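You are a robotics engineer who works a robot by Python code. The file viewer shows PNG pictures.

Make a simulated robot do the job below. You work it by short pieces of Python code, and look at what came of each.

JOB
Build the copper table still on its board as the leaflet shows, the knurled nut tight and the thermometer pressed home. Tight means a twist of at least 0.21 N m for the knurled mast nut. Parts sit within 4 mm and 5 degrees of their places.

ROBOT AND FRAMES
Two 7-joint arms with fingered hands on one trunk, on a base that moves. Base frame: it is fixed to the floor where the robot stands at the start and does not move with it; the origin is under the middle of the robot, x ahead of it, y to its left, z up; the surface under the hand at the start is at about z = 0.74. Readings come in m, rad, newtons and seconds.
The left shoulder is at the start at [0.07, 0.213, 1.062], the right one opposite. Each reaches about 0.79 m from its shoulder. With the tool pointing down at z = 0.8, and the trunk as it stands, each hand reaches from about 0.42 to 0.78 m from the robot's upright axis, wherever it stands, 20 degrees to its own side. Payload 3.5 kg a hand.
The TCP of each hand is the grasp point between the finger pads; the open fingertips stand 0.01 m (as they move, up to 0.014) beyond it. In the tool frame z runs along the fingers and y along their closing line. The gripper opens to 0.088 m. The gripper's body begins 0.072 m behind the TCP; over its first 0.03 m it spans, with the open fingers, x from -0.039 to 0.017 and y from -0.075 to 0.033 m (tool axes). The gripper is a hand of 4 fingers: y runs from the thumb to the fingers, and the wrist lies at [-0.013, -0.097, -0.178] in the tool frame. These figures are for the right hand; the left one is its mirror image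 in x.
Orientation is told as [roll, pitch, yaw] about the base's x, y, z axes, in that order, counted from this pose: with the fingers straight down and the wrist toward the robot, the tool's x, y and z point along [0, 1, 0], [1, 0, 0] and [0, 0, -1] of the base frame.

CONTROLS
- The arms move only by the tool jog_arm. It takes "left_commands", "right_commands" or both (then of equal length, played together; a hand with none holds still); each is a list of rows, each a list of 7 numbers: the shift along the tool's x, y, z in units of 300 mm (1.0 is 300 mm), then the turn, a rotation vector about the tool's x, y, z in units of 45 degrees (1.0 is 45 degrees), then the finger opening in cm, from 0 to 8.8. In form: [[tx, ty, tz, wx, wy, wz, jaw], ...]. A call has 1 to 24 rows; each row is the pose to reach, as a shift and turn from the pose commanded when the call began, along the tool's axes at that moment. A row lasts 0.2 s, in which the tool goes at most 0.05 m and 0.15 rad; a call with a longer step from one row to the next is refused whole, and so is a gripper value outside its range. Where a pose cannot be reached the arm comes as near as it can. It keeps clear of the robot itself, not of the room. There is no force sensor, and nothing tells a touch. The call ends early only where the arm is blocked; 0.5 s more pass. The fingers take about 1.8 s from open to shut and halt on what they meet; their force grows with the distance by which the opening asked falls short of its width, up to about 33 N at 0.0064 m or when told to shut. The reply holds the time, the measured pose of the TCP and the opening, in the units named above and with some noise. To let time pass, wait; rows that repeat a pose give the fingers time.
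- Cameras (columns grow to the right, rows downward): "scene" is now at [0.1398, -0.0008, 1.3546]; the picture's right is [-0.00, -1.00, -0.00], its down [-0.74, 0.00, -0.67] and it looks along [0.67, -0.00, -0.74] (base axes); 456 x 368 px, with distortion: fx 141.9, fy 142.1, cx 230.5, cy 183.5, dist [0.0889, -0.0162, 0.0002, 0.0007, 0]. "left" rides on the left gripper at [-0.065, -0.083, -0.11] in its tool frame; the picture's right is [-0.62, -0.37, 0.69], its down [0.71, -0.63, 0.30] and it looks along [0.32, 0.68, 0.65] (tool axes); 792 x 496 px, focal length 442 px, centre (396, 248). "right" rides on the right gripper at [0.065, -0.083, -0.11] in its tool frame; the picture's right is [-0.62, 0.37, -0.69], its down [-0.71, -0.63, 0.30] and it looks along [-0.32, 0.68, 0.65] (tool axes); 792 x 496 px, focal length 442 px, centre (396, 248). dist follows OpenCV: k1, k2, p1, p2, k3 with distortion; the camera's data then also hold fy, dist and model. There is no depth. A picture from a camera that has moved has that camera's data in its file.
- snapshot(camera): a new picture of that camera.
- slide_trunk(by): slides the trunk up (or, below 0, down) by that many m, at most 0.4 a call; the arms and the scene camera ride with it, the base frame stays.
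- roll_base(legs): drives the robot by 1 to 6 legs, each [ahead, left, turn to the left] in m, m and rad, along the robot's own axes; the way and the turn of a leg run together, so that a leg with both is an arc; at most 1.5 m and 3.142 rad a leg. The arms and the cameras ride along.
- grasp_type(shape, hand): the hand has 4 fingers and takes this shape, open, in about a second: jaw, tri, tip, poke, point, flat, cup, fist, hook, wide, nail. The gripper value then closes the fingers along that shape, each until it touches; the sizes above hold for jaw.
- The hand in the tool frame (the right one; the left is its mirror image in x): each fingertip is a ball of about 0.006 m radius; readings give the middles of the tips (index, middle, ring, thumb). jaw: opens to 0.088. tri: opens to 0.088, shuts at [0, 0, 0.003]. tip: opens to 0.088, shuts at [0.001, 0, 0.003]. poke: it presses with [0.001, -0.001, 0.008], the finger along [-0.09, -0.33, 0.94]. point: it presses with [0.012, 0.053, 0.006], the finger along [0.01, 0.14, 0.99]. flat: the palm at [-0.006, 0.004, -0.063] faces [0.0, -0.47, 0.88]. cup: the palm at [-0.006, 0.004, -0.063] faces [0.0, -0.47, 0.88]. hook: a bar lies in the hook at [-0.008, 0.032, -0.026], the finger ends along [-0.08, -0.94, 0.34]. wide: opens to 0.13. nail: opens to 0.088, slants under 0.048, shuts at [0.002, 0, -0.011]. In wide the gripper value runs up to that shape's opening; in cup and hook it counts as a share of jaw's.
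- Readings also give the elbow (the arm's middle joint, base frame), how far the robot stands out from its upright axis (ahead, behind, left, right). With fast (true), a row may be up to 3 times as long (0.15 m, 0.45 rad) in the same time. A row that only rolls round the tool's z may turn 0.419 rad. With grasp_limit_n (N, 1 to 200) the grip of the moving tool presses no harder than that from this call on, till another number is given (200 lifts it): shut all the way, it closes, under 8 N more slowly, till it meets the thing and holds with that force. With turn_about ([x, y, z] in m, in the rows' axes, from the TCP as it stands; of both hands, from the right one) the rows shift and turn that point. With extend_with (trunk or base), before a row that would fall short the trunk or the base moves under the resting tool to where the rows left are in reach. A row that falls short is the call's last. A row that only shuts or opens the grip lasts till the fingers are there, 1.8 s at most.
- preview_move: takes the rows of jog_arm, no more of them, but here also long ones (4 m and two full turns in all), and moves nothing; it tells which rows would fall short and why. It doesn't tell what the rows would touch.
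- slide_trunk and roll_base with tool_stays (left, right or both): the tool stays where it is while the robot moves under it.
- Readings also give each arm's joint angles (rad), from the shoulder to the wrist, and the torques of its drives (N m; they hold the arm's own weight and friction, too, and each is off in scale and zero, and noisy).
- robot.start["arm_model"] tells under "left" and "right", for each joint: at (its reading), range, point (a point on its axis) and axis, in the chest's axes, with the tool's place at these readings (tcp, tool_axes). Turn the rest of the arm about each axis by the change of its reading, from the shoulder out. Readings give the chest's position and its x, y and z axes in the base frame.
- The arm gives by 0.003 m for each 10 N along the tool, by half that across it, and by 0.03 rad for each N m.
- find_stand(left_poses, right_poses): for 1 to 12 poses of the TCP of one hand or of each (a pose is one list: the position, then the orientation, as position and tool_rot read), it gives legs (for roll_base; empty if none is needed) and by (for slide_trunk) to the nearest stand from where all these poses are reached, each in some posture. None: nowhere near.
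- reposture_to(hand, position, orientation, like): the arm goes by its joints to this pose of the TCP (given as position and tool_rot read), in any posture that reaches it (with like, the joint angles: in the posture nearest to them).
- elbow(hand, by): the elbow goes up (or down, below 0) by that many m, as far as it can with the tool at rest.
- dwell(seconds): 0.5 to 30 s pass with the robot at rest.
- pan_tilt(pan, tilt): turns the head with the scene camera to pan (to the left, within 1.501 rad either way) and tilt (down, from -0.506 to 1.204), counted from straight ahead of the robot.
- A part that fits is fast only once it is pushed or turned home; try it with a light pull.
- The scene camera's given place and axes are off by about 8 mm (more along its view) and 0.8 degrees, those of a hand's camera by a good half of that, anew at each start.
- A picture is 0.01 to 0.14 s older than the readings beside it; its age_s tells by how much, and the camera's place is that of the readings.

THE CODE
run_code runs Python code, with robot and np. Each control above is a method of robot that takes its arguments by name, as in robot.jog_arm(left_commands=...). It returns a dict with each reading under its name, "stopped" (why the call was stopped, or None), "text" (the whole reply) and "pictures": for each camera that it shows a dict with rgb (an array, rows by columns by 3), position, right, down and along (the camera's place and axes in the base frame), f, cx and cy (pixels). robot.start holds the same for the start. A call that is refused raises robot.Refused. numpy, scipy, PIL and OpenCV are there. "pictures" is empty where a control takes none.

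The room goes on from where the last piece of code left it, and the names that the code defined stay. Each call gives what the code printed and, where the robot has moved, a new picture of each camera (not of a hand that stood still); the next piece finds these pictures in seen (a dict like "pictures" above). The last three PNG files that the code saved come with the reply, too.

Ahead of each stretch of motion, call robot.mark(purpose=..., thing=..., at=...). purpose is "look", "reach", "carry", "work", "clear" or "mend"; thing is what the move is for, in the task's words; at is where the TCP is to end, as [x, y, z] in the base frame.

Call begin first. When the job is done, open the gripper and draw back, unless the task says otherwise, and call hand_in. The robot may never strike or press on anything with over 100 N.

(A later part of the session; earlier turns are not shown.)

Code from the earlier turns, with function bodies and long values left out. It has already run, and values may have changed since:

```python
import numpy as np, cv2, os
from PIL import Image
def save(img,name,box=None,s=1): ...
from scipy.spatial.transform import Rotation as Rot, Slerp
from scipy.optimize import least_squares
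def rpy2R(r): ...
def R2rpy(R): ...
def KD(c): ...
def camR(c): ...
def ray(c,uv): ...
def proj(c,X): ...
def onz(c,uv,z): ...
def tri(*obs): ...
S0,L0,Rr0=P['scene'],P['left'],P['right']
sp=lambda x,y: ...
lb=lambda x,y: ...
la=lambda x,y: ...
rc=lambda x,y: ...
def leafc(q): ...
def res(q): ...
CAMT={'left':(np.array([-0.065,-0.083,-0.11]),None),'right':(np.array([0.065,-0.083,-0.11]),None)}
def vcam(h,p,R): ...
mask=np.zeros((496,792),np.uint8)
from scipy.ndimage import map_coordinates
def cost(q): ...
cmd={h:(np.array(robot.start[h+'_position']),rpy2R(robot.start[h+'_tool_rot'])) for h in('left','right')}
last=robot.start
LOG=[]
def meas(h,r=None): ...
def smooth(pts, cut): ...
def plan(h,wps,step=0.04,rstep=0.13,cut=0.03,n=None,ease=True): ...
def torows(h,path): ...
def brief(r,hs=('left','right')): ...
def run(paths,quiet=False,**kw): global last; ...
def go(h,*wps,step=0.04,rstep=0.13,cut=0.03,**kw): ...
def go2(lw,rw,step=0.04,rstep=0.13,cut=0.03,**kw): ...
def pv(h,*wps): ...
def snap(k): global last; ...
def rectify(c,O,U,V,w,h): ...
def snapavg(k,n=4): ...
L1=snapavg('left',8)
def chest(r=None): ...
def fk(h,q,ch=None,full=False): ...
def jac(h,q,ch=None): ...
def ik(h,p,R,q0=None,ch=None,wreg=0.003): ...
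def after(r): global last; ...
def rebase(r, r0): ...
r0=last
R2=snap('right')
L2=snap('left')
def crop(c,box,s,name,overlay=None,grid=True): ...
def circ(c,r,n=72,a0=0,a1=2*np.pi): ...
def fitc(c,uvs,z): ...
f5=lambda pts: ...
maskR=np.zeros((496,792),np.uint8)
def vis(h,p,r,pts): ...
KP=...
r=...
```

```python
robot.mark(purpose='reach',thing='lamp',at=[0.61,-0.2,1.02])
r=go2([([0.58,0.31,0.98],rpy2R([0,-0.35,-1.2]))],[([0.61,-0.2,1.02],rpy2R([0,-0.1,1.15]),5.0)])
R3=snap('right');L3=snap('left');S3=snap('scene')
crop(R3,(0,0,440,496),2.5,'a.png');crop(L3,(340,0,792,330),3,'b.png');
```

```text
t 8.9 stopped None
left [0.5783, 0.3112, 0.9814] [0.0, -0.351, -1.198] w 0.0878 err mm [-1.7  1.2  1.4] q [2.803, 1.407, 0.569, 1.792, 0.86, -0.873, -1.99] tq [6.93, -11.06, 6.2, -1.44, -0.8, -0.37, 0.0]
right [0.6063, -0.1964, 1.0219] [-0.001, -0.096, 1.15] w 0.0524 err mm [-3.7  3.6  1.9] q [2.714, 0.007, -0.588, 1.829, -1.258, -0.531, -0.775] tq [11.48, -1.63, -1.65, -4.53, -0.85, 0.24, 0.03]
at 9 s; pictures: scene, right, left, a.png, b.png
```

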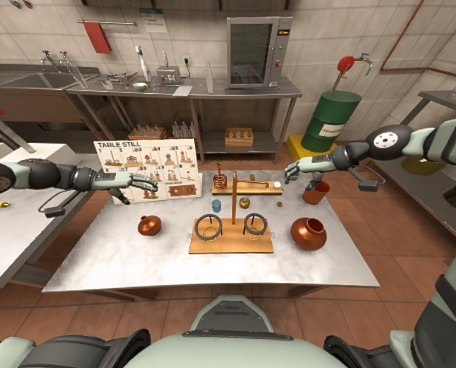

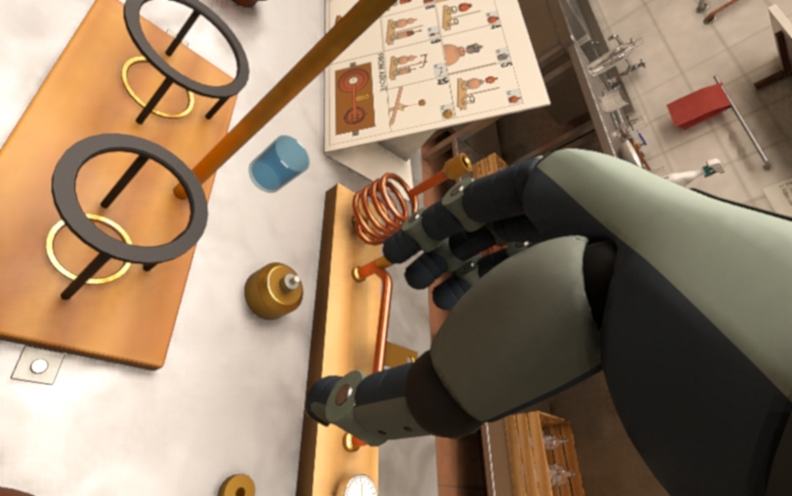

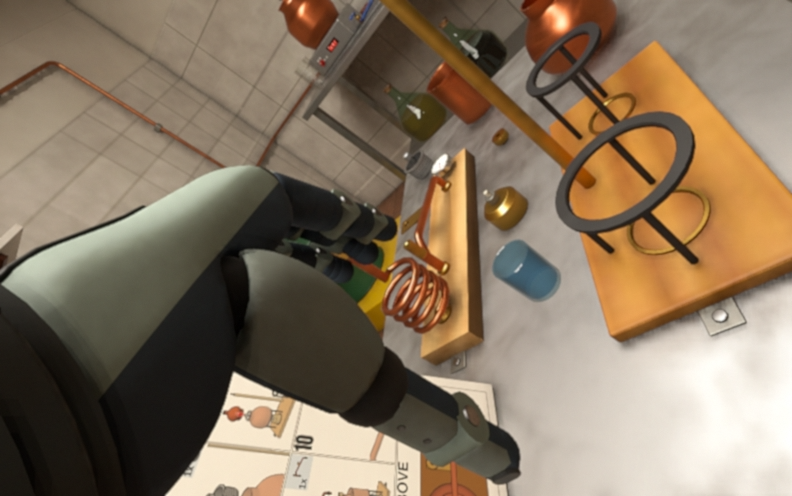

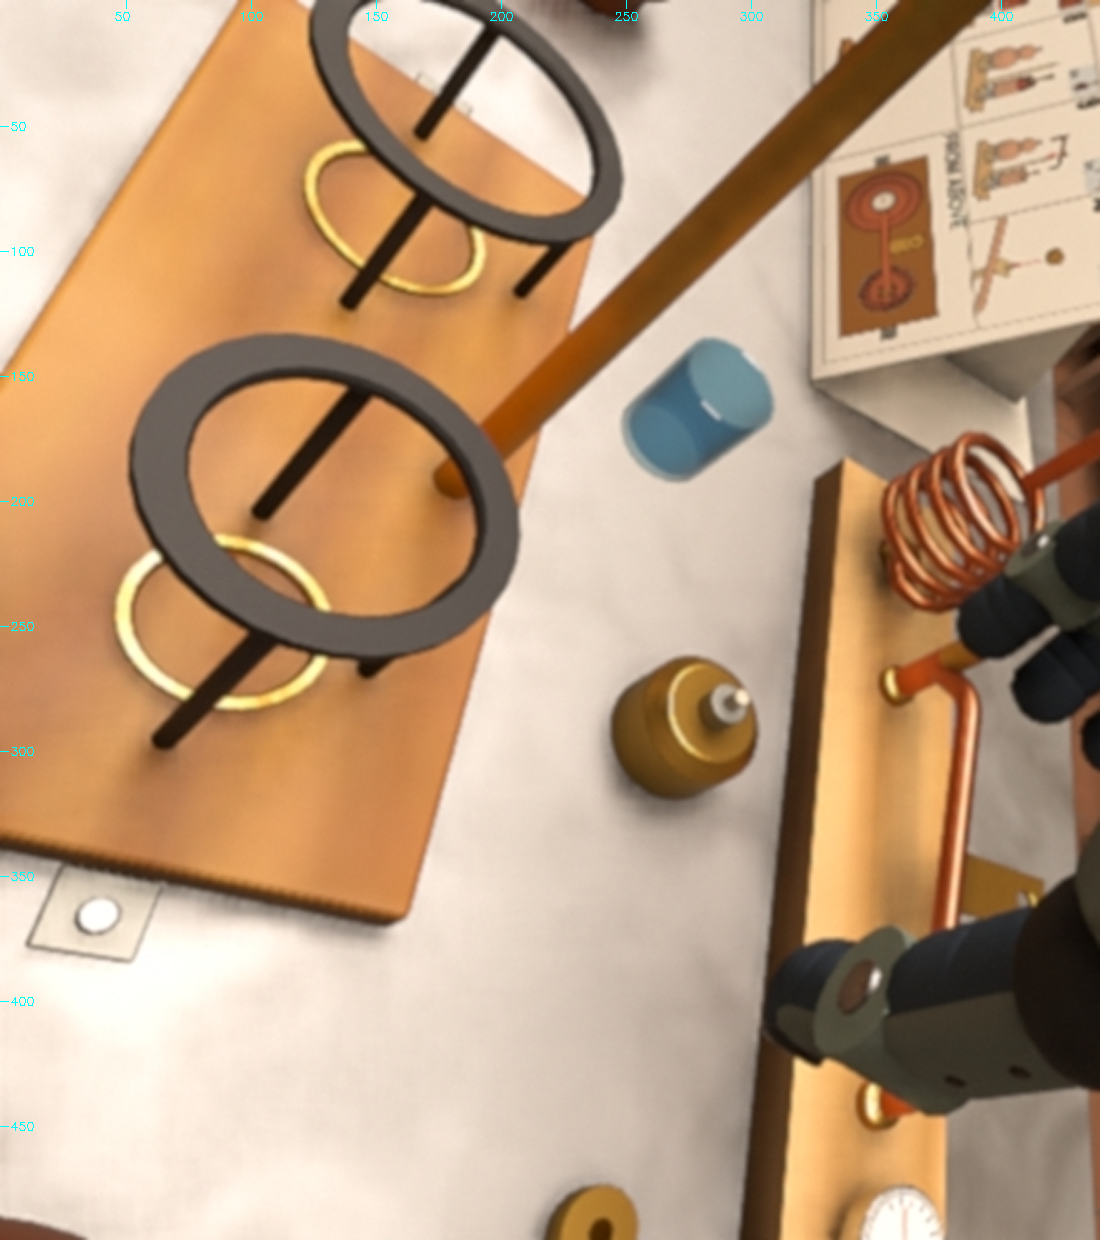

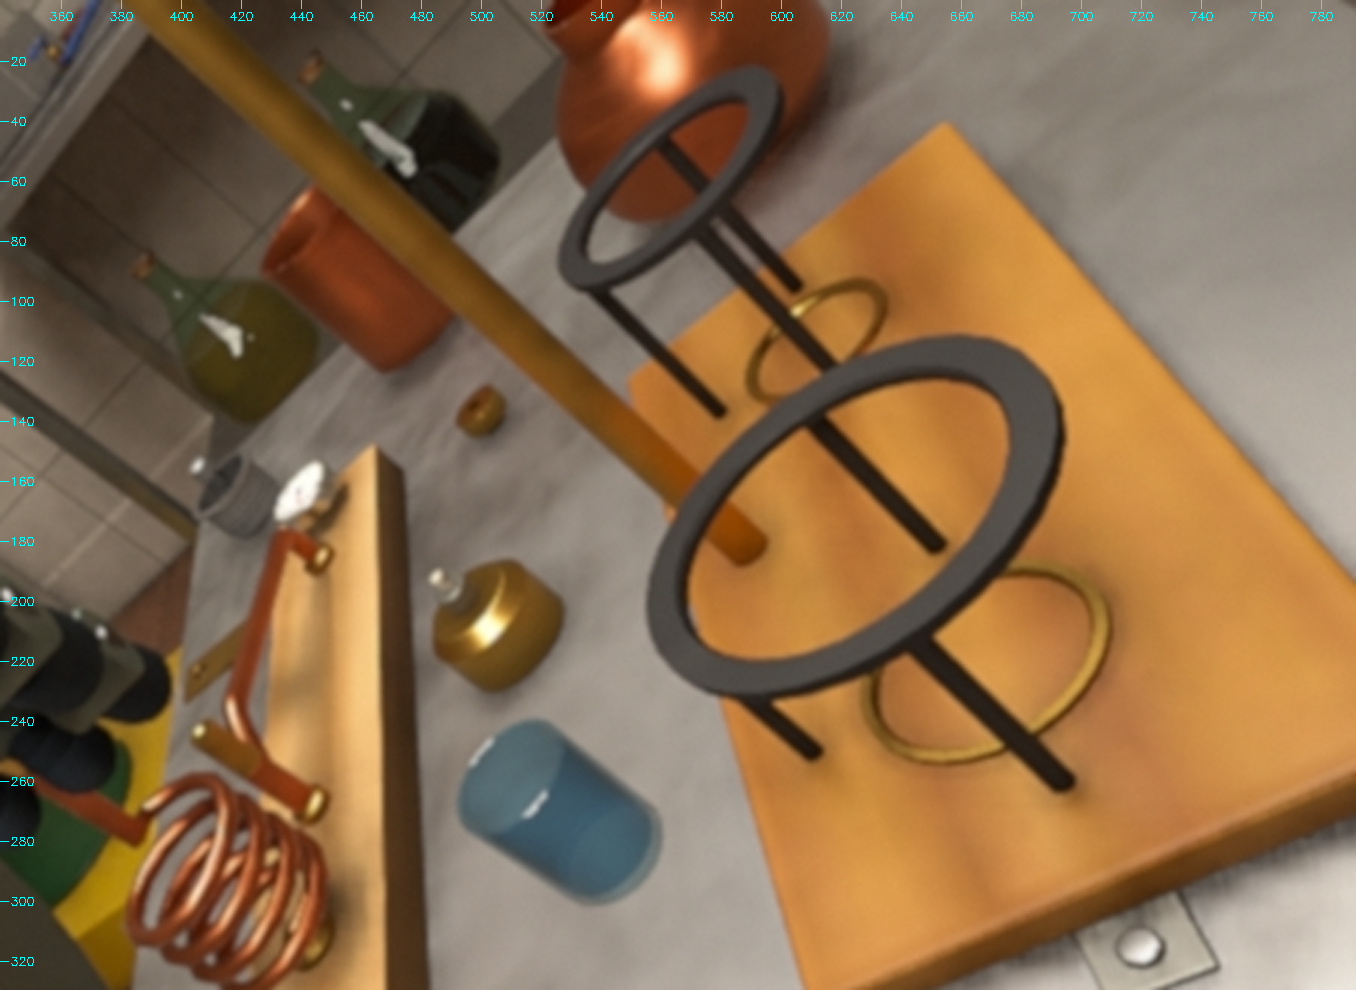

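```python
seenl=[('left',L0,robot.start),('right',Rr0,robot.start)]+[x for x in LOG if x[0]!='scene' and 't' in x[2]]
def snap(k):
    c=dict(robot.snapshot(camera=k)['pictures'][k]);c['hand']=k;c['r']=last;LOG.append((k,c,last));return c
def cit(h,c,r):
    p,R=meas(h,r);return (R.T@(c['position']-p)).round(4),Rot.from_matrix(CAMT[h][1].T@R.T@camR(c)).as_rotvec().round(4)
for h,c,r in seenl: print(h,r['t'],cit(h,c,r))
print(cit('left',L3,last),cit('right',R3,last))
import time
for i in range(3):
    time.sleep(0.3);c=snap('right');print(c['position'],c['along'],c['age_s'],np.abs(c['rgb'].astype(int)-R3['rgb']).mean())
print(seen['right']['position'])
r=robot.dwell(seconds=0.5);last=r;brief(r);print(snap('right')['position'])
```

```text
left 0.0 (array([-0.0655, -0.0823, -0.1086]), array([-0.,  0., -0.]))
right 0.0 (array([ 0.0647, -0.0819, -0.1103]), array([-0., -0., -0.]))
left 3.6 (array([-0.0653, -0.0834, -0.1102]), array([ 0.0006, -0.0006,  0.002 ]))
(array([-0.0648, -0.0821, -0.1091]), array([-0.0006,  0.0026,  0.0022])) (array([ 0.0631, -0.0825, -0.1089]), array([-0.0036, -0.0008,  0.0019]))
[ 0.5108 -0.2551  1.1223] [ 0.6003  0.543  -0.5873] 0.018 6.572728290974259
[ 0.5108 -0.2551  1.1223] [ 0.6003  0.543  -0.5873] 0.018 6.482879874008907
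[ 0.5108 -0.2551  1.1223] [ 0.6003  0.543  -0.5873] 0.018 5.519242322417726
[ 0.5108 -0.2551  1.1223]
t 9.4 stopped None
left [0.5784, 0.3112, 0.9814] [0.0, -0.346, -1.198] w 0.0878 err mm [-1.6  1.2  1.4] q [2.803, 1.407, 0.569, 1.792, 0.86, -0.873, -1.988] tq [6.86, -10.22, 6.59, -1.23, -0.81, -0.26, 0.03]
right [0.6063, -0.1965, 1.0219] [-0.001, -0.096, 1.15] w 0.0524 err mm [-3.7  3.5  1.9] q [2.714, 0.007, -0.588, 1.829, -1.258, -0.531, -0.775] tq [11.22, -1.9, -1.52, -4.72, -0.79, 0.28, 0.04]
[ 0.5108 -0.2552  1.1224]
at 9 s; pictures: scene
```

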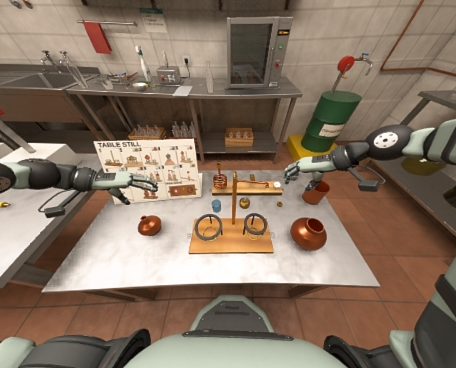

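```python
def snapavg(k,n=8):
    cs=[robot.snapshot(camera=k)['pictures'][k] for i in range(n)]
    c=dict(cs[-1]);c['rgb']=np.mean([x['rgb'].astype(float) for x in cs],0).round().astype(np.uint8)
    c['hand']=k;c['r']=last;LOG.append((k,c,last));return c
t0=time.time();R3=snapavg('right');L3=snapavg('left');S3=snapavg('scene');print(time.time()-t0)
PIC={}
for n,c,h in(('L0',L0,'left'),('L1',L1,'left'),('L2',L2,'left'),('L3',L3,'left'),('R0',Rr0,'right'),('R2',R2,'right'),('R3',R3,'right')):
    c=dict(c);c['hand']=h;PIC[n]=c
sift=cv2.SIFT_create(contrastThreshold=0.02,enable_precise_upscale=True)
FE={}
def feats(n):
    c=PIC[n];g=cv2.cvtColor(c['rgb'],cv2.COLOR_RGB2GRAY)
    m=(mask if c['hand']=='left' else maskR).copy()
    if c['hand']=='right': cv2.fillPoly(m,[np.array([(520,160),(375,235),(400,300),(295,380),(300,450),(470,440)])],255)
    else: cv2.fillPoly(m,[np.array([(272,160),(417,235),(392,300),(497,380),(492,450),(322,440)])],255)
    m=255-cv2.dilate(m,np.ones((15,15),np.uint8))
    k,d=sift.detectAndCompute(g,m);d=np.sqrt(d/(d.sum(1,keepdims=True)+1e-9))
    FE[n]=(np.array([x.pt for x in k]),d.astype(np.float32),np.array([x.size for x in k]))
def rays(c,uv):
    uv=np.atleast_2d(np.array(uv,float))
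    if 'dist' in c:
        K,D=KD(c);p=cv2.undistortPointsIter(uv[:,None,:],K,D,None,None,(3,100,1e-9))[:,0]
    else: p=(uv-[c['cx'],c['cy']])/c['f']
    d=np.c_[p,np.ones(len(p))]@camR(c).T;return d/np.linalg.norm(d,axis=1,keepdims=True)
def match(a,b,gate=8):
    pa,da,sa=FE[a];pb,db,sb=FE[b];ms=cv2.BFMatcher().knnMatch(da,db,k=2)
    ms=[m for m,n in ms if m.distance<0.8*n.distance and sa[m.queryIdx]<12]
    if not ms: return np.zeros((0,4))
    ua=pa[[m.queryIdx for m in ms]];ub=pb[[m.trainIdx for m in ms]]
    ra,rb=rays(PIC[a],ua),rays(PIC[b],ub);t=PIC[b]['position']-PIC[a]['position']
    n=np.cross(t,ra);n/=np.linalg.norm(n,axis=1,keepdims=True);e=(n*rb).sum(1)*441.6
    return np.unique(np.c_[ua,ub][np.abs(e)<gate],axis=0)
for n in PIC: feats(n)
MT={}
ks=list(PIC)
for i,a in enumerate(ks):
    for b in ks[i+1:]:
        m=match(a,b)
        if len(m)>=8: MT[a,b]=m
        print(a,b,len(m),end=' | ')
crop(R3,(0,0,330,400),3.5,'a.png');crop(L3,(380,0,792,380),3.2,'b.png');crop(PIC['R2'],(0,0,400,496),2.6,'c.png');
```

```text
13.067156076431274
L0 L1 153 | L0 L2 108 | L0 L3 5 | L0 R0 25 | L0 R2 30 | L0 R3 60 | L1 L2 465 | L1 L3 1 | L1 R0 6 | L1 R2 8 | L1 R3 74 | L2 L3 38 | L2 R0 17 | L2 R2 13 | L2 R3 43 | L3 R0 8 | L3 R2 6 | L3 R3 11 | R0 R2 97 | R0 R3 17 | R2 R3 14 |
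at 9 s; pictures: a.png, b.png, c.png
```

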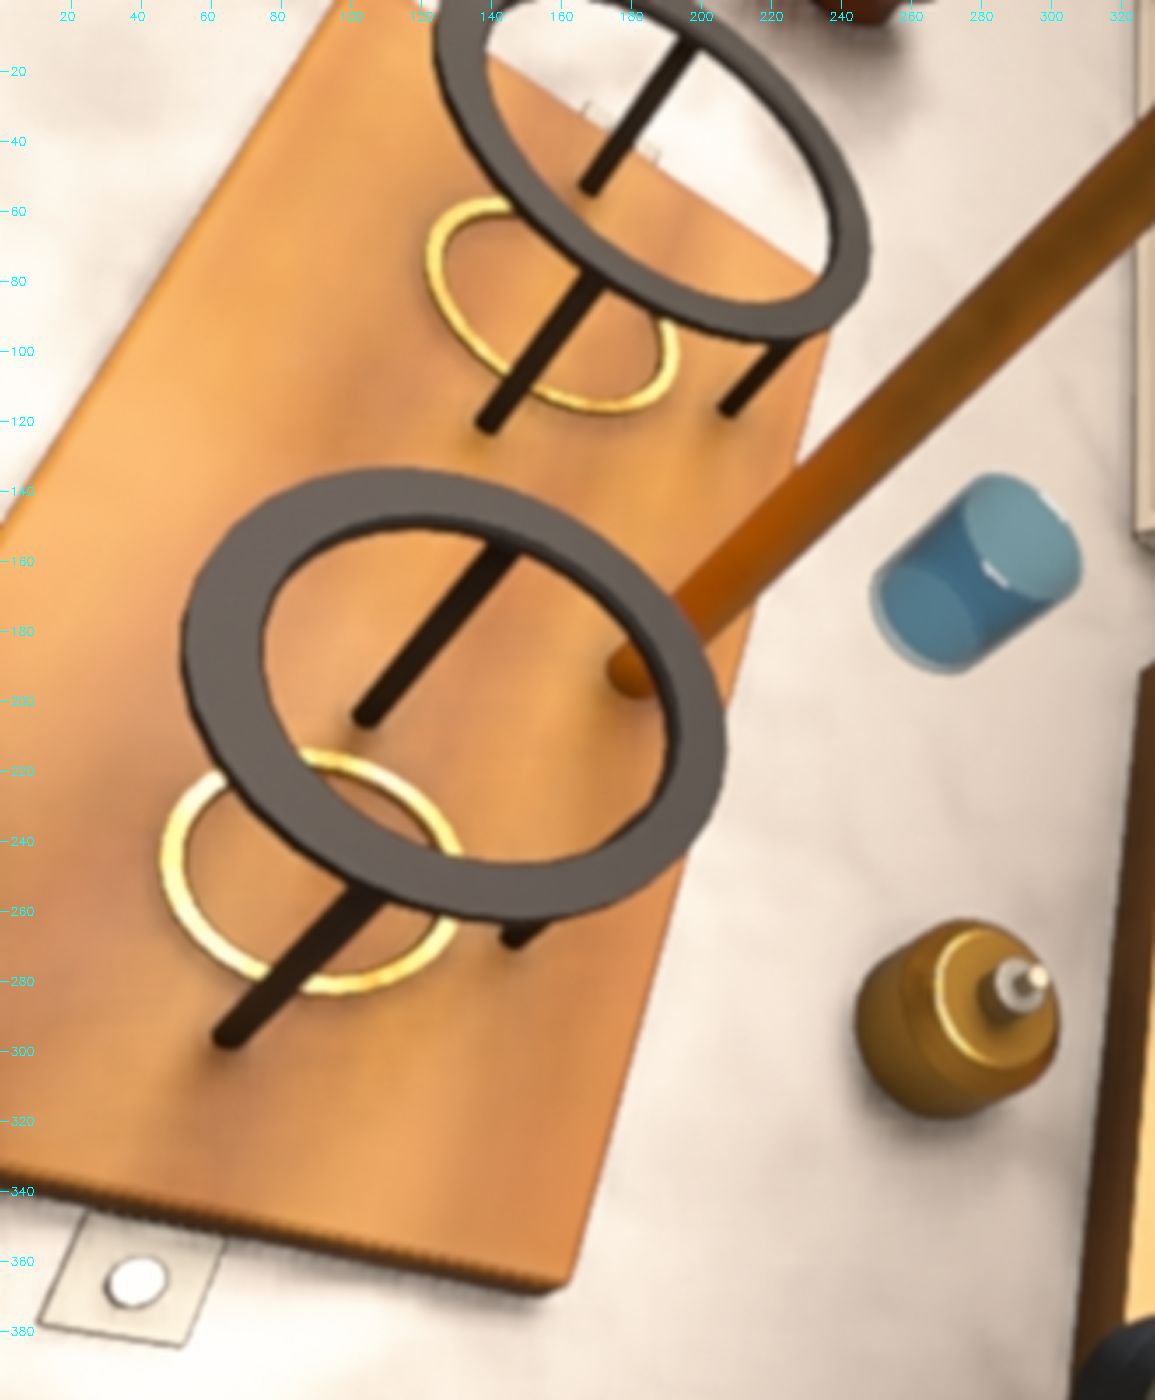

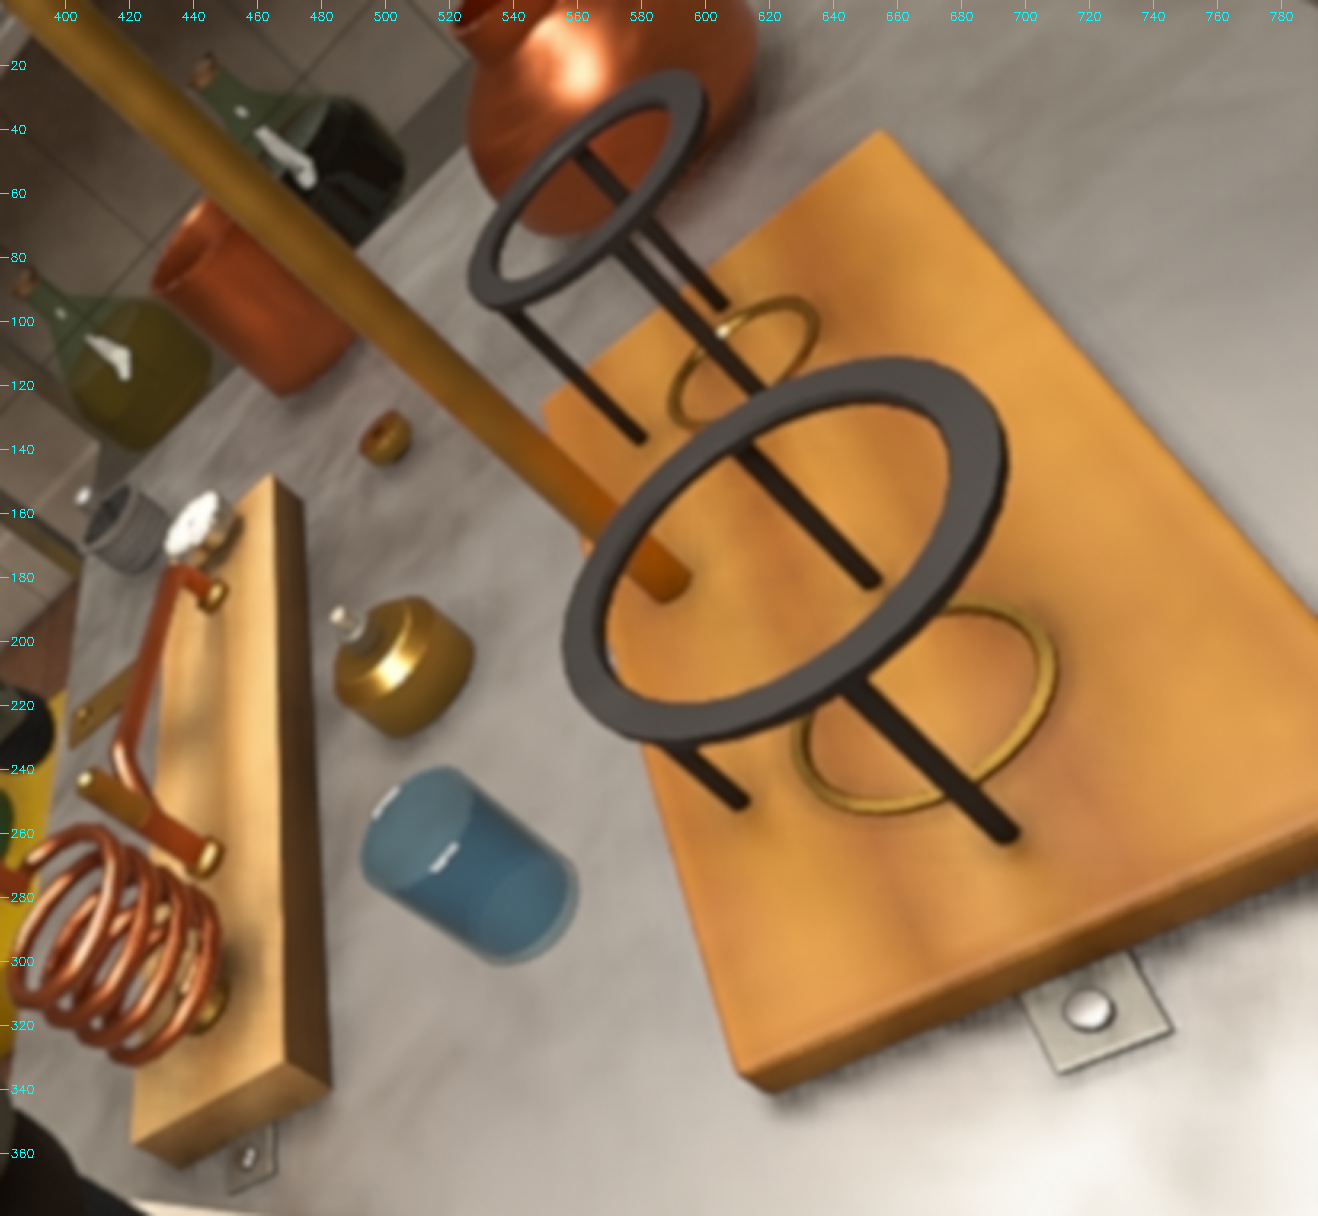

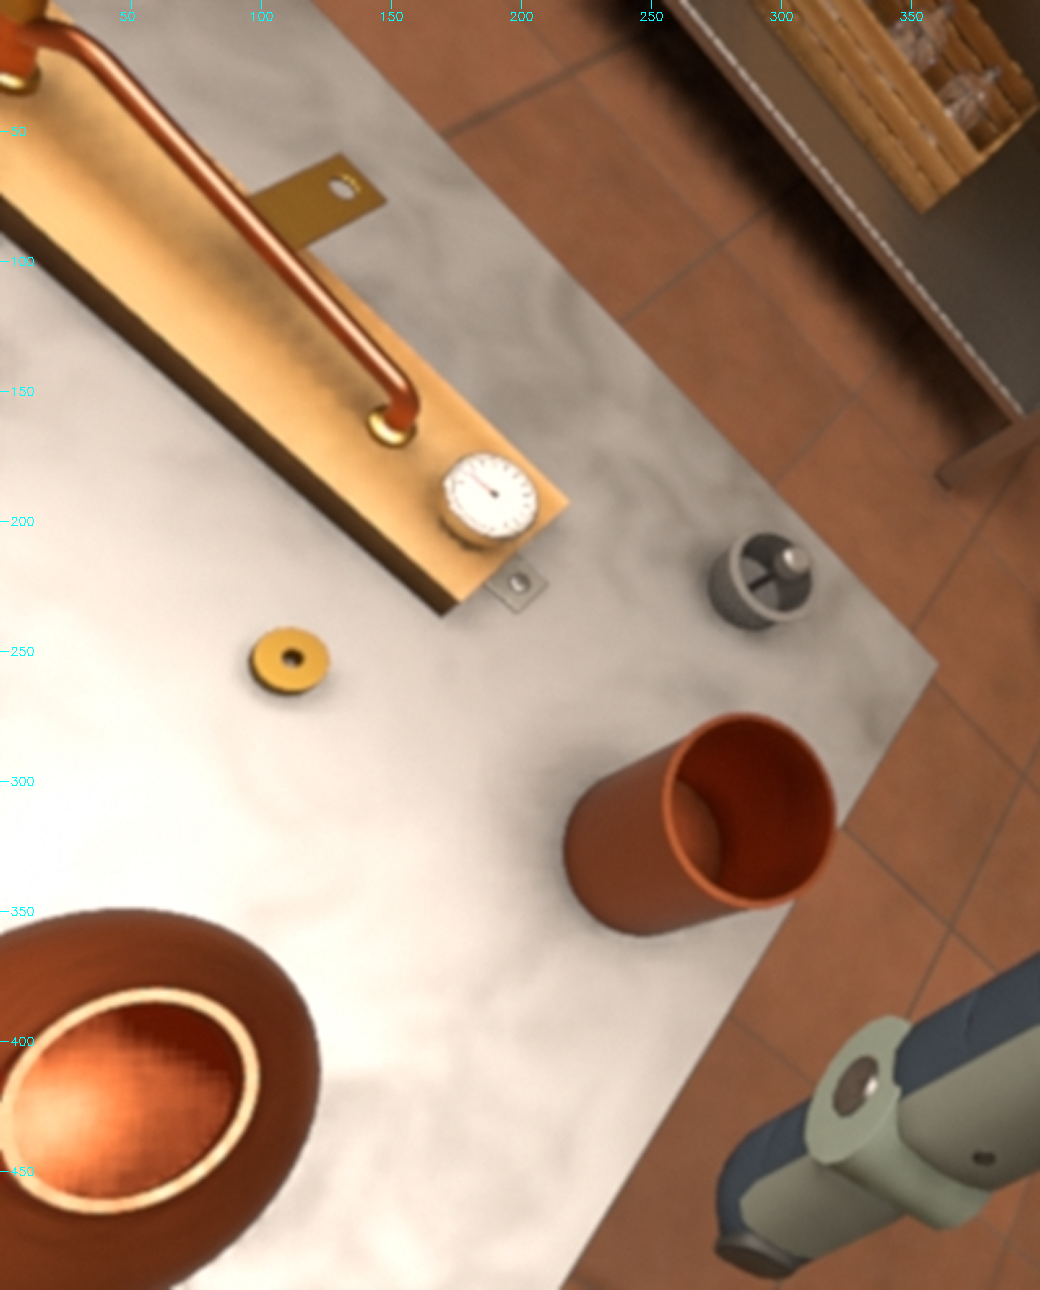

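```python
def cx(box,s): return lambda x,y:(box[0]+(x+.5)/s-.5,box[1]+(y+.5)/s-.5)
r3=cx((0,0),3.5);l3=cx((380,0),3.2);r2=cx((0,0),2.6);l5=cx((570,270),5);r3b=cx((0,0),2.5)
PT={
'footL_back':[('L0',l5(437,487)),('R3',r3(727,410)),('L3',l3(739,801))],
'footL_left':[('L0',l5(455,844)),('R3',r3(589,188)),('L3',l3(1006,833))],
'footL_right':[('R3',r3(487,424)),('L3',l3(872,581)),('L0',l5(858,541))],
'footR_back':[('R3',r3(513,937)),('L3',l3(640,437))],
'footR_right':[('R3',r3(227,1036)),('L3',l3(721,304)),('R0',rc(8,530))],
'wick':[('L0',lb(781,664)),('R0',rc(275,125)),('R3',r3(1037,975)),('L3',l3(338,614))],
'screwL':[('L0',l5(302,940)),('L3',l3(1088,1007))],
'screwR':[('R0',rc(141,644)),('R3',r3(138,1281))],
'plateR1':[('R0',rc(135,688)),('R3',r3(38,1323))],
'plateR2':[('R0',rc(193,647)),('R3',r3(184,1346))],
'plateL1':[('L0',l5(236,917)),('L3',l3(1057,1073))],
'plateL2':[('L0',l5(316,1015)),('L3',l3(1173,1030))],
'dial':[('L0',lb(972,90)),('R0',rc(779,393)),('R2',r2(494,493)),('L3',l3(193,525))],
'tabc1':[('L0',lb(541,303)),('R0',rc(680,105)),('R2',r2(387,201))],
'tabc2':[('L0',lb(494,356)),('R0',rc(641,61)),('R2',r2(340,152)),('R3',r3b(1043,880)),('L3',l3(69,747))],
'rackBR':[('L0',lb(937,36)),('R0',rc(840,413)),('R2',r2(570,503))],
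'rackFR':[('R0',rc(749,499)),('R2',r2(459,603)),('L3',l3(272,474))],
'rackFRb':[('R0',rc(729,515)),('R2',r2(441,617)),('L3',l3(303,501))],
'rackFL':[('L0',lb(316,951)),('R3',r3b(845,458)),('L3',l3(286,1061))],
'rackFLb':[('L0',lb(338,967)),('R3',r3b(816,480)),('L3',l3(333,1087))],
'rackscrewL':[('L0',lb(254,926)),('L3',l3(248,1157))],
'rackscrewR':[('R0',rc(791,491)),('R2',r2(518,581))],
'well':[('L0',lb(394,585)),('L3',l3(86,779))],
'nuthole':[('R0',rc(609,534)),('R2',r2(292,657)),('R3',r3b(601,1230)),('L3',l3(378,431))],
'knob':[('R0',rc(1047,483)),('R2',r2(795,558)),('L3',l3(83,496))],
'tablecorner':[('R0',rc(1176,612)),('R2',r2(938,664))],
}
HE={'left':np.zeros(6),'right':np.zeros(6),'scene':np.zeros(6)}
def fix(c,he=None,d=None):
    he=HE[c['hand']] if he is None else he
    if d is not None: he=he+d
    M=camR(c);M2=M@Rot.from_rotvec(he[3:]).as_matrix()
    o=dict(c);o.update(position=c['position']+M@he[:3],right=M2[:,0],down=M2[:,1],along=M2[:,2]);return o
def ba(sp_=0.0004,sr=0.0008,verbose=True):
    names=list(PIC);n=len(names)
    def cams(x): return {k:fix(PIC[k],x[0:6] if PIC[k]['hand']=='left' else x[6:12],x[12+6*i:18+6*i]) for i,k in enumerate(names)}
    def parts(x):
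        C=cams(x);e=[];pe={}
        for (a,b),m in MT.items():
            ra,rb=rays(C[a],m[:,:2]),rays(C[b],m[:,2:]);t=C[b]['position']-C[a]['position'];t/=np.linalg.norm(t)
            n1=np.cross(t,ra);n2=np.cross(t,rb);e.append((n1*rb).sum(1)/np.sqrt((n1**2).sum(1)+(n2**2).sum(1))*441.6/0.35)
        for k,ob in PT.items():
            A=np.zeros((3,3));b=np.zeros(3);ds=[rays(C[q],u)[0] for q,u in ob]
            for (q,u),d in zip(ob,ds): M=np.eye(3)-np.outer(d,d);A+=M;b+=M@C[q]['position']
            X=np.linalg.solve(A,b);rr=[]
            for (q,u) in ob:
                v=(X-C[q]['position'])@camR(C[q]);rr.append(v[:2]/v[2]*441.6+[396,248]-u)
            pe[k]=(X,np.array(rr))
        return np.concatenate(e),pe
    def f(x):
        e,pe=parts(x);e=np.r_[e,np.concatenate([v[1].ravel() for v in pe.values()])/0.4]
        e=np.sign(e)*np.sqrt(4*np.log1p(e*e/4))
        return np.r_[e,x[:12]/np.tile([.003]*3+[.005]*3,2),x[12:]/np.tile([sp_]*3+[sr]*3,n)]
    x0=np.r_[HE['left'],HE['right'],np.zeros(6*n)]
    o=least_squares(f,x0,x_scale=1e-3,max_nfev=25)
    e,pe=parts(o.x);cov=np.linalg.inv(o.jac.T@o.jac)
    if verbose:
        print('cost',o.cost,'med epi',np.median(np.abs(e))*0.35)
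        print('HE L',o.x[:6]*1e3,'R',o.x[6:12]*1e3,'sd',np.sqrt(np.diag(cov))[:12]*1e3)
        for i,k in enumerate(names): print(k,(o.x[12+6*i:18+6*i]*1e3).round(1))
    return o.x,cams(o.x),pe
t0=time.time();x,C,pe=ba();print(time.time()-t0)
for k,(X,rr) in pe.items(): print(k,X,rr.round(1).tolist())
```

```text
cost 1128.6201907665802 med epi 0.17910091901046596
HE L [-4.6404  3.1427 -7.1601  2.8389  4.6443 -5.0317] R [ 0.2089  4.725  -1.3332  2.9098  8.9528 -2.7953] sd [1.4769 0.7324 0.9141 1.0339 1.0417 0.8732 1.4375 0.7713 1.0158 1.0917 1.0728 0.892 ]
L0 [ 0.3  0.3  0.3 -0.3 -0.4 -0.1]
L1 [ 0.5 -1.2 -0.1  0.2  0.1 -0.5]
L2 [-0.5  0.7 -0.   0.5  0.9 -0.5]
L3 [-0.4  0.3 -0.4 -0.2 -0.5  1. ]
R0 [-0.2  0.2  0.  -0.3  1.  -0.8]
R2 [ 0.4  0.  -0.  -0.3 -0.3 -0.2]
R3 [-0.2 -0.1 -0.1  0.6 -0.4  0.9]
10.026487112045288
footL_back [0.6003 0.1052 0.7581] [[-0.6, -0.5], [-0.2, -0.1], [0.6, -0.2]]
footL_left [0.5444 0.1533 0.7577] [[-0.4, 0.0], [-0.2, 0.2], [0.1, -0.3]]
footL_right [0.5475 0.0536 0.758 ] [[-0.3, -0.0], [0.5, -0.3], [-0.8, -0.5]]
footR_back [ 0.597  -0.0803  0.7589] [[0.2, 0.0], [0.1, -0.1]]
footR_right [ 0.5546 -0.122   0.7589] [[0.9, -0.3], [0.3, -0.2], [0.3, 0.3]]
wick [ 0.7157 -0.0527  0.793 ] [[-0.3, 0.0], [0.4, 0.1], [-0.1, -0.2], [0.2, -0.1]]
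screwL [0.5476 0.1952 0.7455] [[0.2, 0.3], [-0.5, 0.2]]
screwR [ 0.5601 -0.168   0.7441] [[-0.0, -0.1], [-0.1, 0.1]]
plateR1 [ 0.5489 -0.178   0.7408] [[-0.0, -0.0], [-0.0, 0.0]]
plateR2 [ 0.5721 -0.1771  0.7408] [[-0.0, -0.0], [-0.1, 0.1]]
plateL1 [0.5591 0.2053 0.7418] [[0.1, 0.1], [-0.3, 0.1]]
plateL2 [0.5359 0.2043 0.7411] [[-0.0, -0.0], [0.0, -0.0]]
dial [ 0.8229 -0.2316  0.7866] [[-0.0, 0.2], [0.2, 0.1], [-0.5, 0.4], [-0.4, 0.1]]
tabc1 [ 0.8794 -0.1085  0.8054] [[-0.2, -0.2], [0.1, 0.4], [-0.5, -0.3]]
tabc2 [ 0.8775 -0.0847  0.8066] [[-0.2, -0.3], [-0.3, -0.2], [0.0, 0.8], [-0.6, -0.1], [-0.6, 0.1]]
rackBR [ 0.8639 -0.2554  0.7666] [[-0.0, -0.2], [-0.1, 0.3], [-0.1, -0.3]]
rackFR [ 0.7832 -0.2583  0.766 ] [[0.2, -0.4], [0.1, 0.1], [0.4, -0.1]]
rackFRb [ 0.7845 -0.2578  0.7429] [[-0.6, 0.3], [0.3, -0.0], [-0.4, 0.0]]
rackFL [0.7704 0.1206 0.7657] [[-0.5, 0.1], [-0.7, 0.2], [-0.5, -0.2]]
rackFLb [0.7709 0.1204 0.7424] [[0.8, -0.3], [-0.4, -0.4], [-0.9, 0.6]]
rackscrewL [0.809  0.1349 0.7456] [[0.4, 0.2], [-0.6, 0.2]]
rackscrewR [ 0.8275 -0.2681  0.7402] [[-0.1, -0.1], [0.1, 0.1]]
well [0.8139 0.0028 0.8355] [[0.1, 0.0], [-0.1, 0.0]]
nuthole [ 0.7186 -0.2325  0.7576] [[-0.0, -0.2], [-0.0, 0.3], [-0.2, -0.1], [-0.2, 0.1]]
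knob [ 0.9194 -0.3518  0.7987] [[0.8, -0.6], [-0.7, 0.5], [0.2, 0.1]]
tablecorner [ 0.9972 -0.4783  0.7444] [[0.1, 0.0], [-0.1, -0.0]]
at 9 s; pictures: none, as the robot has not moved
```

```python
HE['left']=x[:6].copy();HE['right']=x[6:12].copy()
from scipy.spatial import ConvexHull
from scipy.ndimage import gaussian_filter
def pj(c,X):
    if 'dist' in c: return proj(c,X)
    if '_M' not in c or c.get('_k') is not c['along']: c['_M']=camR(c);c['_k']=c['along']
    v=(np.atleast_2d(X)-c['position'])@c['_M'];return v[:,:2]/v[:,2:]*c['f']+[c['cx'],c['cy']]
def rev(c0,prof,R=None,n=120):
    X=np.vstack([circ([0,0,z],r,n) for z,r in prof])
    if R is not None: X=X@R.T
    return X+np.array([c0[0],c0[1],c0[2] if len(c0)>2 else 0])
def outline(c,X,sp=2.5):
    u=pj(c,X);v=u[ConvexHull(u).vertices];v=np.vstack([v,v[:1]]);d=np.diff(v,axis=0);l=np.linalg.norm(d,axis=1);s=np.r_[0,np.cumsum(l)]
    t=np.arange(0,s[-1],max(sp,s[-1]/150));i=np.clip(np.searchsorted(s,t,side='right')-1,0,len(l)-1)
    p=v[i]+d[i]*((t-s[i])/l[i])[:,None];n=np.c_[d[i,1],-d[i,0]]/l[i,None];return p,n
def findedge(c,p,n,w,thr=6):
    if '_f' not in c: c['_f']=gaussian_filter(c['rgb'].astype(float),(0.5,0.5,0))
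    s=np.arange(-w-1,w+1.01,0.25);q=p[:,None,:]+s[None,:,None]*n[:,None,:]
    v=np.stack([map_coordinates(c['_f'][...,k],[q[...,1],q[...,0]],order=3,mode='nearest') for k in range(3)],-1)
    g=np.linalg.norm(v[:,4:]-v[:,:-4],axis=2);ss=s[2:-2];g2=g*np.exp(-0.5*(ss/(1.5*w))**2)
    k=np.argmax(g2,1);ok=(k>0)&(k<len(ss)-1);k=np.clip(k,1,len(ss)-2);I=np.arange(len(p))
    a,b,d=g[I,k-1],g[I,k],g[I,k+1];off=ss[k]+0.25*np.clip(0.5*(a-d)/(a-2*b+d-1e-9),-2,2)
    H,W=c['rgb'].shape[:2]
    ok&=(b>thr)&(p[:,0]>2)&(p[:,0]<W-3)&(p[:,1]>2)&(p[:,1]<H-3)
    return p+off[:,None]*n,ok
def fit(model,p0,ws=(4,2.5,1.5),prior=None,thr=8,show=None,names=None,sig=0.35):
    # model(p) -> list of (cam, pts or [pts1,pts2] for a hole, keep(p,n) or None)
    p=np.array(p0,float)
    for w in ws:
        E=[]
        for c,X,keep in model(p):
            if isinstance(X,list):
                o=[outline(c,x) for x in X];pp=[];nn=[]
                for j,(a,b) in enumerate(o):
                    m=np.all([(a*b).sum(1)<=(pj(c,x)@b.T).max(0)+0.01 for x in X],0);pp.append(a[m]);nn.append(b[m])
                a,b=np.vstack(pp),np.vstack(nn)
            else: a,b=outline(c,X)
            if keep is not None: m=keep(a,b);a,b=a[m],b[m]
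            e,ok=findedge(c,a,b,w,thr) if len(a) else (a,np.zeros(0,bool));E.append((e[ok],b[ok]))
        def f(q,split=False):
            r=[]
            for (c,X,keep),(e,n) in zip(model(q),E):
                h=np.min([(pj(c,x)@n.T).max(0) for x in (X if isinstance(X,list) else [X])],0)
                r.append((e*n).sum(1)-h)
            if split: return r
            r=np.concatenate(r)/sig;r=np.sign(r)*np.sqrt(2*np.log1p(r*r/2))
            return r if prior is None else np.r_[r,(q-np.array(p0))/np.array(prior)]
        o=least_squares(f,p,x_scale=1e-3,diff_step=None,max_nfev=30);p=o.x
    sd=np.sqrt(np.diag(np.linalg.pinv(o.jac.T@o.jac)))
    print('fit',p,'sd mm',(sd*1e3).round(2),'med',[(len(r),round(float(np.median(np.abs(r))),2)) for r in f(p,True) if len(r)])
    if show: showfit(model(p),show,E)
    return p
def showfit(shapes,name,E=None,size=520,pad=14):
    cams=[]
    for c,X,k in shapes:
        if not any(c is d for d in cams): cams.append(c)
    tiles=[]
    for c in cams:
        us=[]
        for d,X,k in shapes:
            if d is c:
                for x in (X if isinstance(X,list) else [X]): us.append(outline(c,x,1.5)[0])
        u=np.vstack(us);m=(u.min(0)+u.max(0))/2;hw=(u.max(0)-u.min(0)).max()/2+pad;s=size/(2*hw)
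        A=np.array([[s,0,size/2-s*m[0]],[0,s,size/2-s*m[1]]]);im=cv2.warpAffine(c['rgb'],A,(size,size),flags=cv2.INTER_CUBIC)
        for q in u@A[:,:2].T+A[:,2]: cv2.circle(im,(int(round(q[0])),int(round(q[1]))),1,(0,255,0),-1)
        tiles.append(im)
    while len(tiles)>3 and len(tiles)%3: tiles.append(np.zeros_like(tiles[0]))
    Image.fromarray(np.vstack([np.hstack(tiles[i:i+3]) for i in range(0,len(tiles),3)])).save(name)
def ringm(cs):
    def m(p):
        x,y,z,ri,ro,t=p;o=[]
        for c in cs: o+=[(c,rev((x,y),[(z,ro),(z-t,ro)]),None),(c,[circ([x,y,z],ri,120),circ([x,y,z-t],ri,120)],None)]
        return o
    return m
ringL=fit(ringm([C['L0'],C['L3'],C['R3']]),[0.5508,0.1035,0.828,0.044,0.054,0.004],show='a.png')
ringR=fit(ringm([C['R0'],C['L3'],C['R3']]),[0.557,-0.081,0.848,0.033,0.043,0.004],ws=(6,4,2.5,1.5),show='b.png')
def lampm(cs):
    def m(p):
        x,y,r,z1,r2,z2=p;return [(c,rev((x,y),[(0.741,r),(z1,r),(z2,r2)]),None) for c in cs]
    return m
lamp=fit(lampm([C['L0'],C['L3'],C['R3'],C['R0']]),[0.7157,-0.0527,0.027,0.765,0.019,0.775],show='c.png')
```

```text
fit [0.5507 0.1042 0.8296 0.0437 0.0543 0.0035] sd mm [0.02 0.02 0.05 0.03 0.02 0.07] med [(149, 0.13), (132, 0.21), (143, 0.32), (124, 0.12), (110, 0.3), (104, 0.27)]
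fit [ 0.5567 -0.0809  0.8506  0.0341  0.0446  0.0045] sd mm [0.02 0.03 0.05 0.03 0.03 0.09] med [(48, 0.41), (33, 0.24), (84, 0.22), (64, 0.24), (146, 0.13), (133, 0.26)]
fit [ 0.7169 -0.0526  0.0264  0.7663  0.0215  0.772 ] sd mm [0.06 0.05 0.05 0.18 0.63 0.6 ] med [(50, 0.25), (54, 0.35), (73, 0.16), (71, 0.16)]
at 9 s; pictures: a.png, b.png, c.png
```

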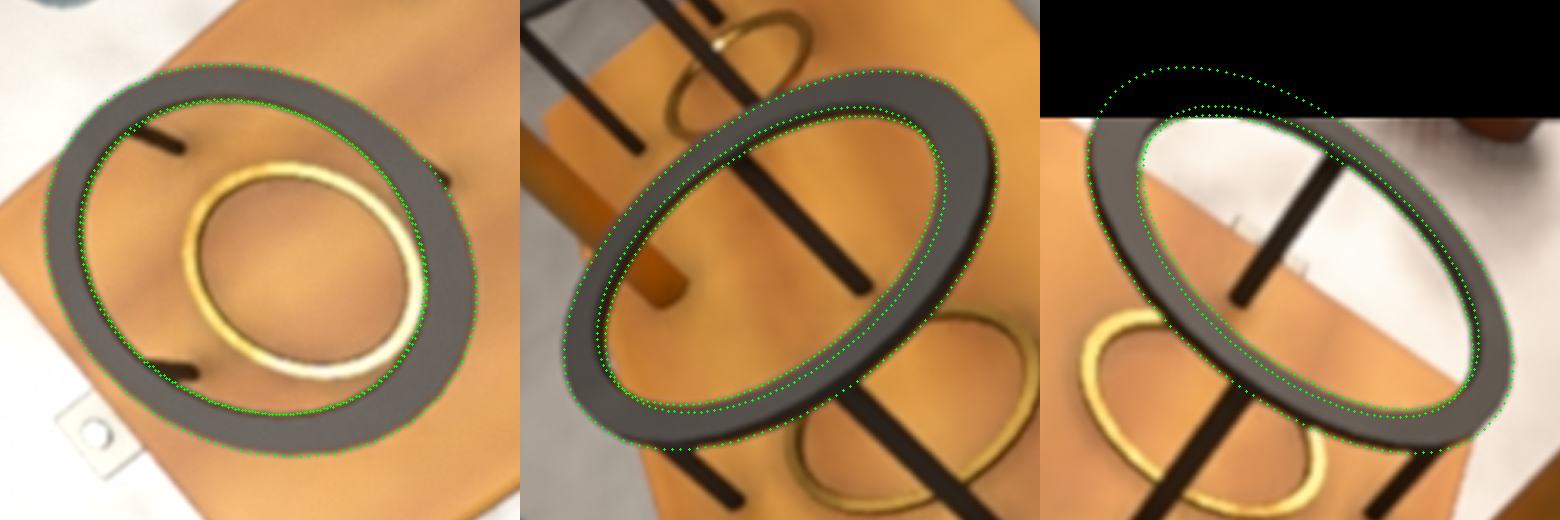

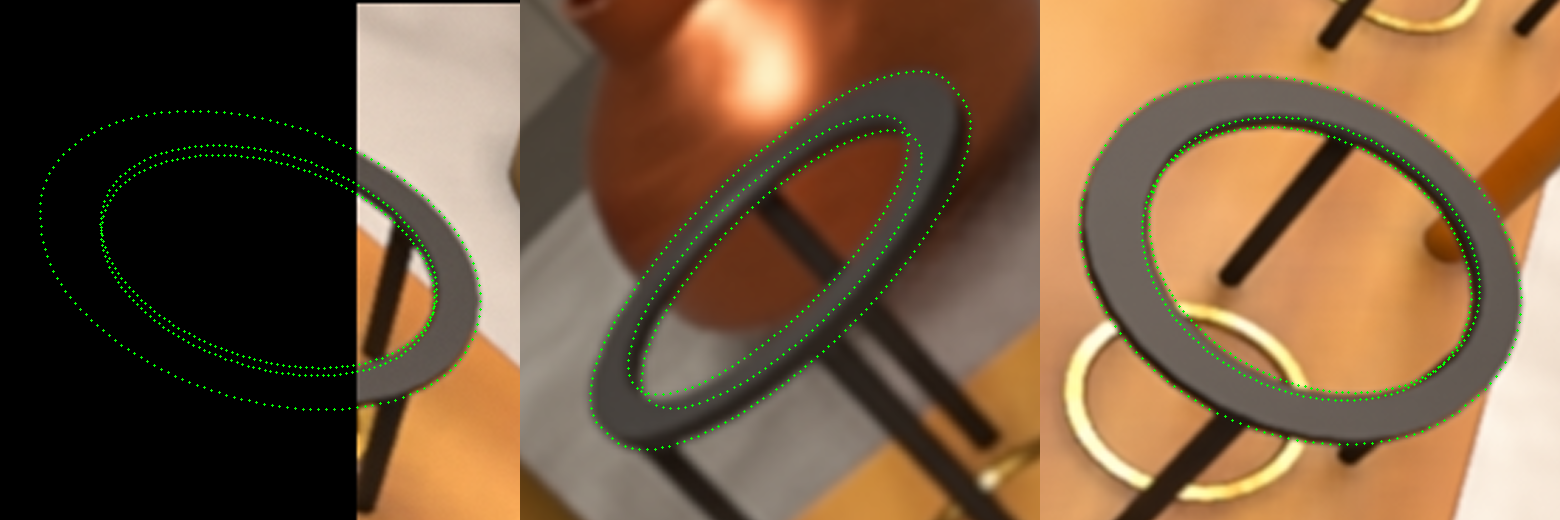

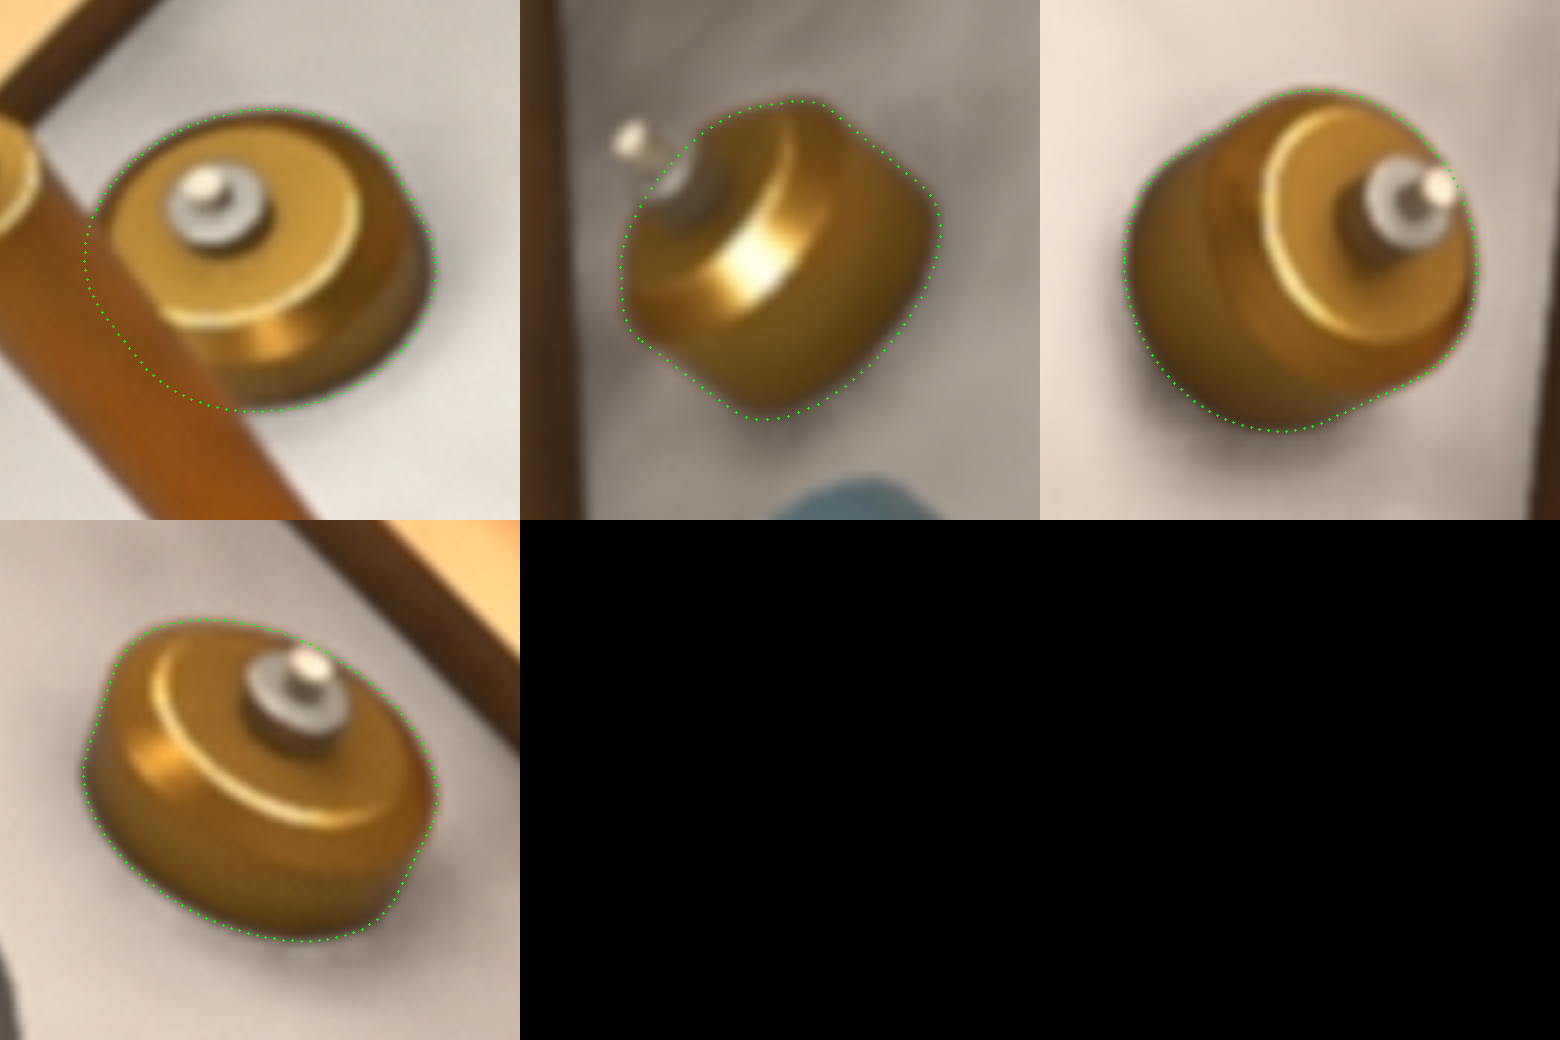

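```python
# mean camera-in-tool from all readings so far
def camtool_update():
    for h in('left','right'):
        ts=[];Ms=[];done=set()
        for k,c,r in [('left',L0,robot.start),('right',Rr0,robot.start)]+LOG:
            if k==h and 't' in r and (r['t'] not in done) and (h+'_position') in r:
                done.add(r['t']);p,R=meas(h,r);t=R.T@(c['position']-p)
                if np.linalg.norm(t-CAMT[h][0])<0.004: ts.append(t);Ms.append(R.T@camR(c))
        CAMT[h]=(np.mean(ts,0),Rot.from_matrix(Ms).mean().as_matrix());print(h,len(ts),CAMT[h][0],np.std(ts,0))
LOG.append(('left',L2,{**last,'t':5.7,'left_position':[0.7625,0.4912,1.1308],'left_tool_rot':[0.02,-0.126,-0.205]}))
LOG.append(('right',R2,{**last,'t':5.7,'right_position':[0.5936,-0.3235,1.1686],'right_tool_rot':[0.001,0.001,0.004]}))
camtool_update();print(CAMT['left'][1].T,CAMT['right'][1].T)
def toolcam(c):
    h=c['hand'];o=vcam(h,np.zeros(3),np.eye(3));o['rgb']=c['rgb'];o['hand']=h;return fix(o)
def onplane(c,uv,n,d):
    o,v=ray(c,uv);n=np.array(n,float);return o+v*(d-n@o)/(n@v)
tc=toolcam(PIC['R3']);tc0=toolcam(PIC['R2']);tl=toolcam(PIC['L3'])
print(last['right_fingertips'])
a=crop(tc,(280,130,640,480),2.2,None,[np.array(p) for p in last['right_fingertips']])
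b=crop(tc0,(260,146,620,496),2.2,None,[np.array(p) for p in robot.start['right_fingertips']])
Image.fromarray(np.hstack([a,b])).save('a.png')
crop(tl,(200,146,560,496),2.5,'b.png',[np.array(p) for p in last['left_fingertips']]);
crop(S3,(0,110,456,230),3.5,'c.png');
```

```text
left 4 [-0.0654 -0.0825 -0.109 ] [0.0003 0.0005 0.0007]
right 4 [ 0.0642 -0.0823 -0.1096] [0.0012 0.0003 0.0007]
[[-0.6196 -0.3683  0.6932]
 [ 0.7151 -0.629   0.3049]
 [ 0.3237  0.6846  0.6531]] [[-0.6198  0.3692 -0.6925]
 [-0.7143 -0.6309  0.303 ]
 [-0.325   0.6824  0.6548]]
[[0.005, 0.0318, 0.0044], [-0.009, 0.031, 0.0029], [-0.0236, 0.0315, 0.0002], [0.0004, -0.0327, 0.0037]]
at 9 s; pictures: a.png, b.png, c.png
```

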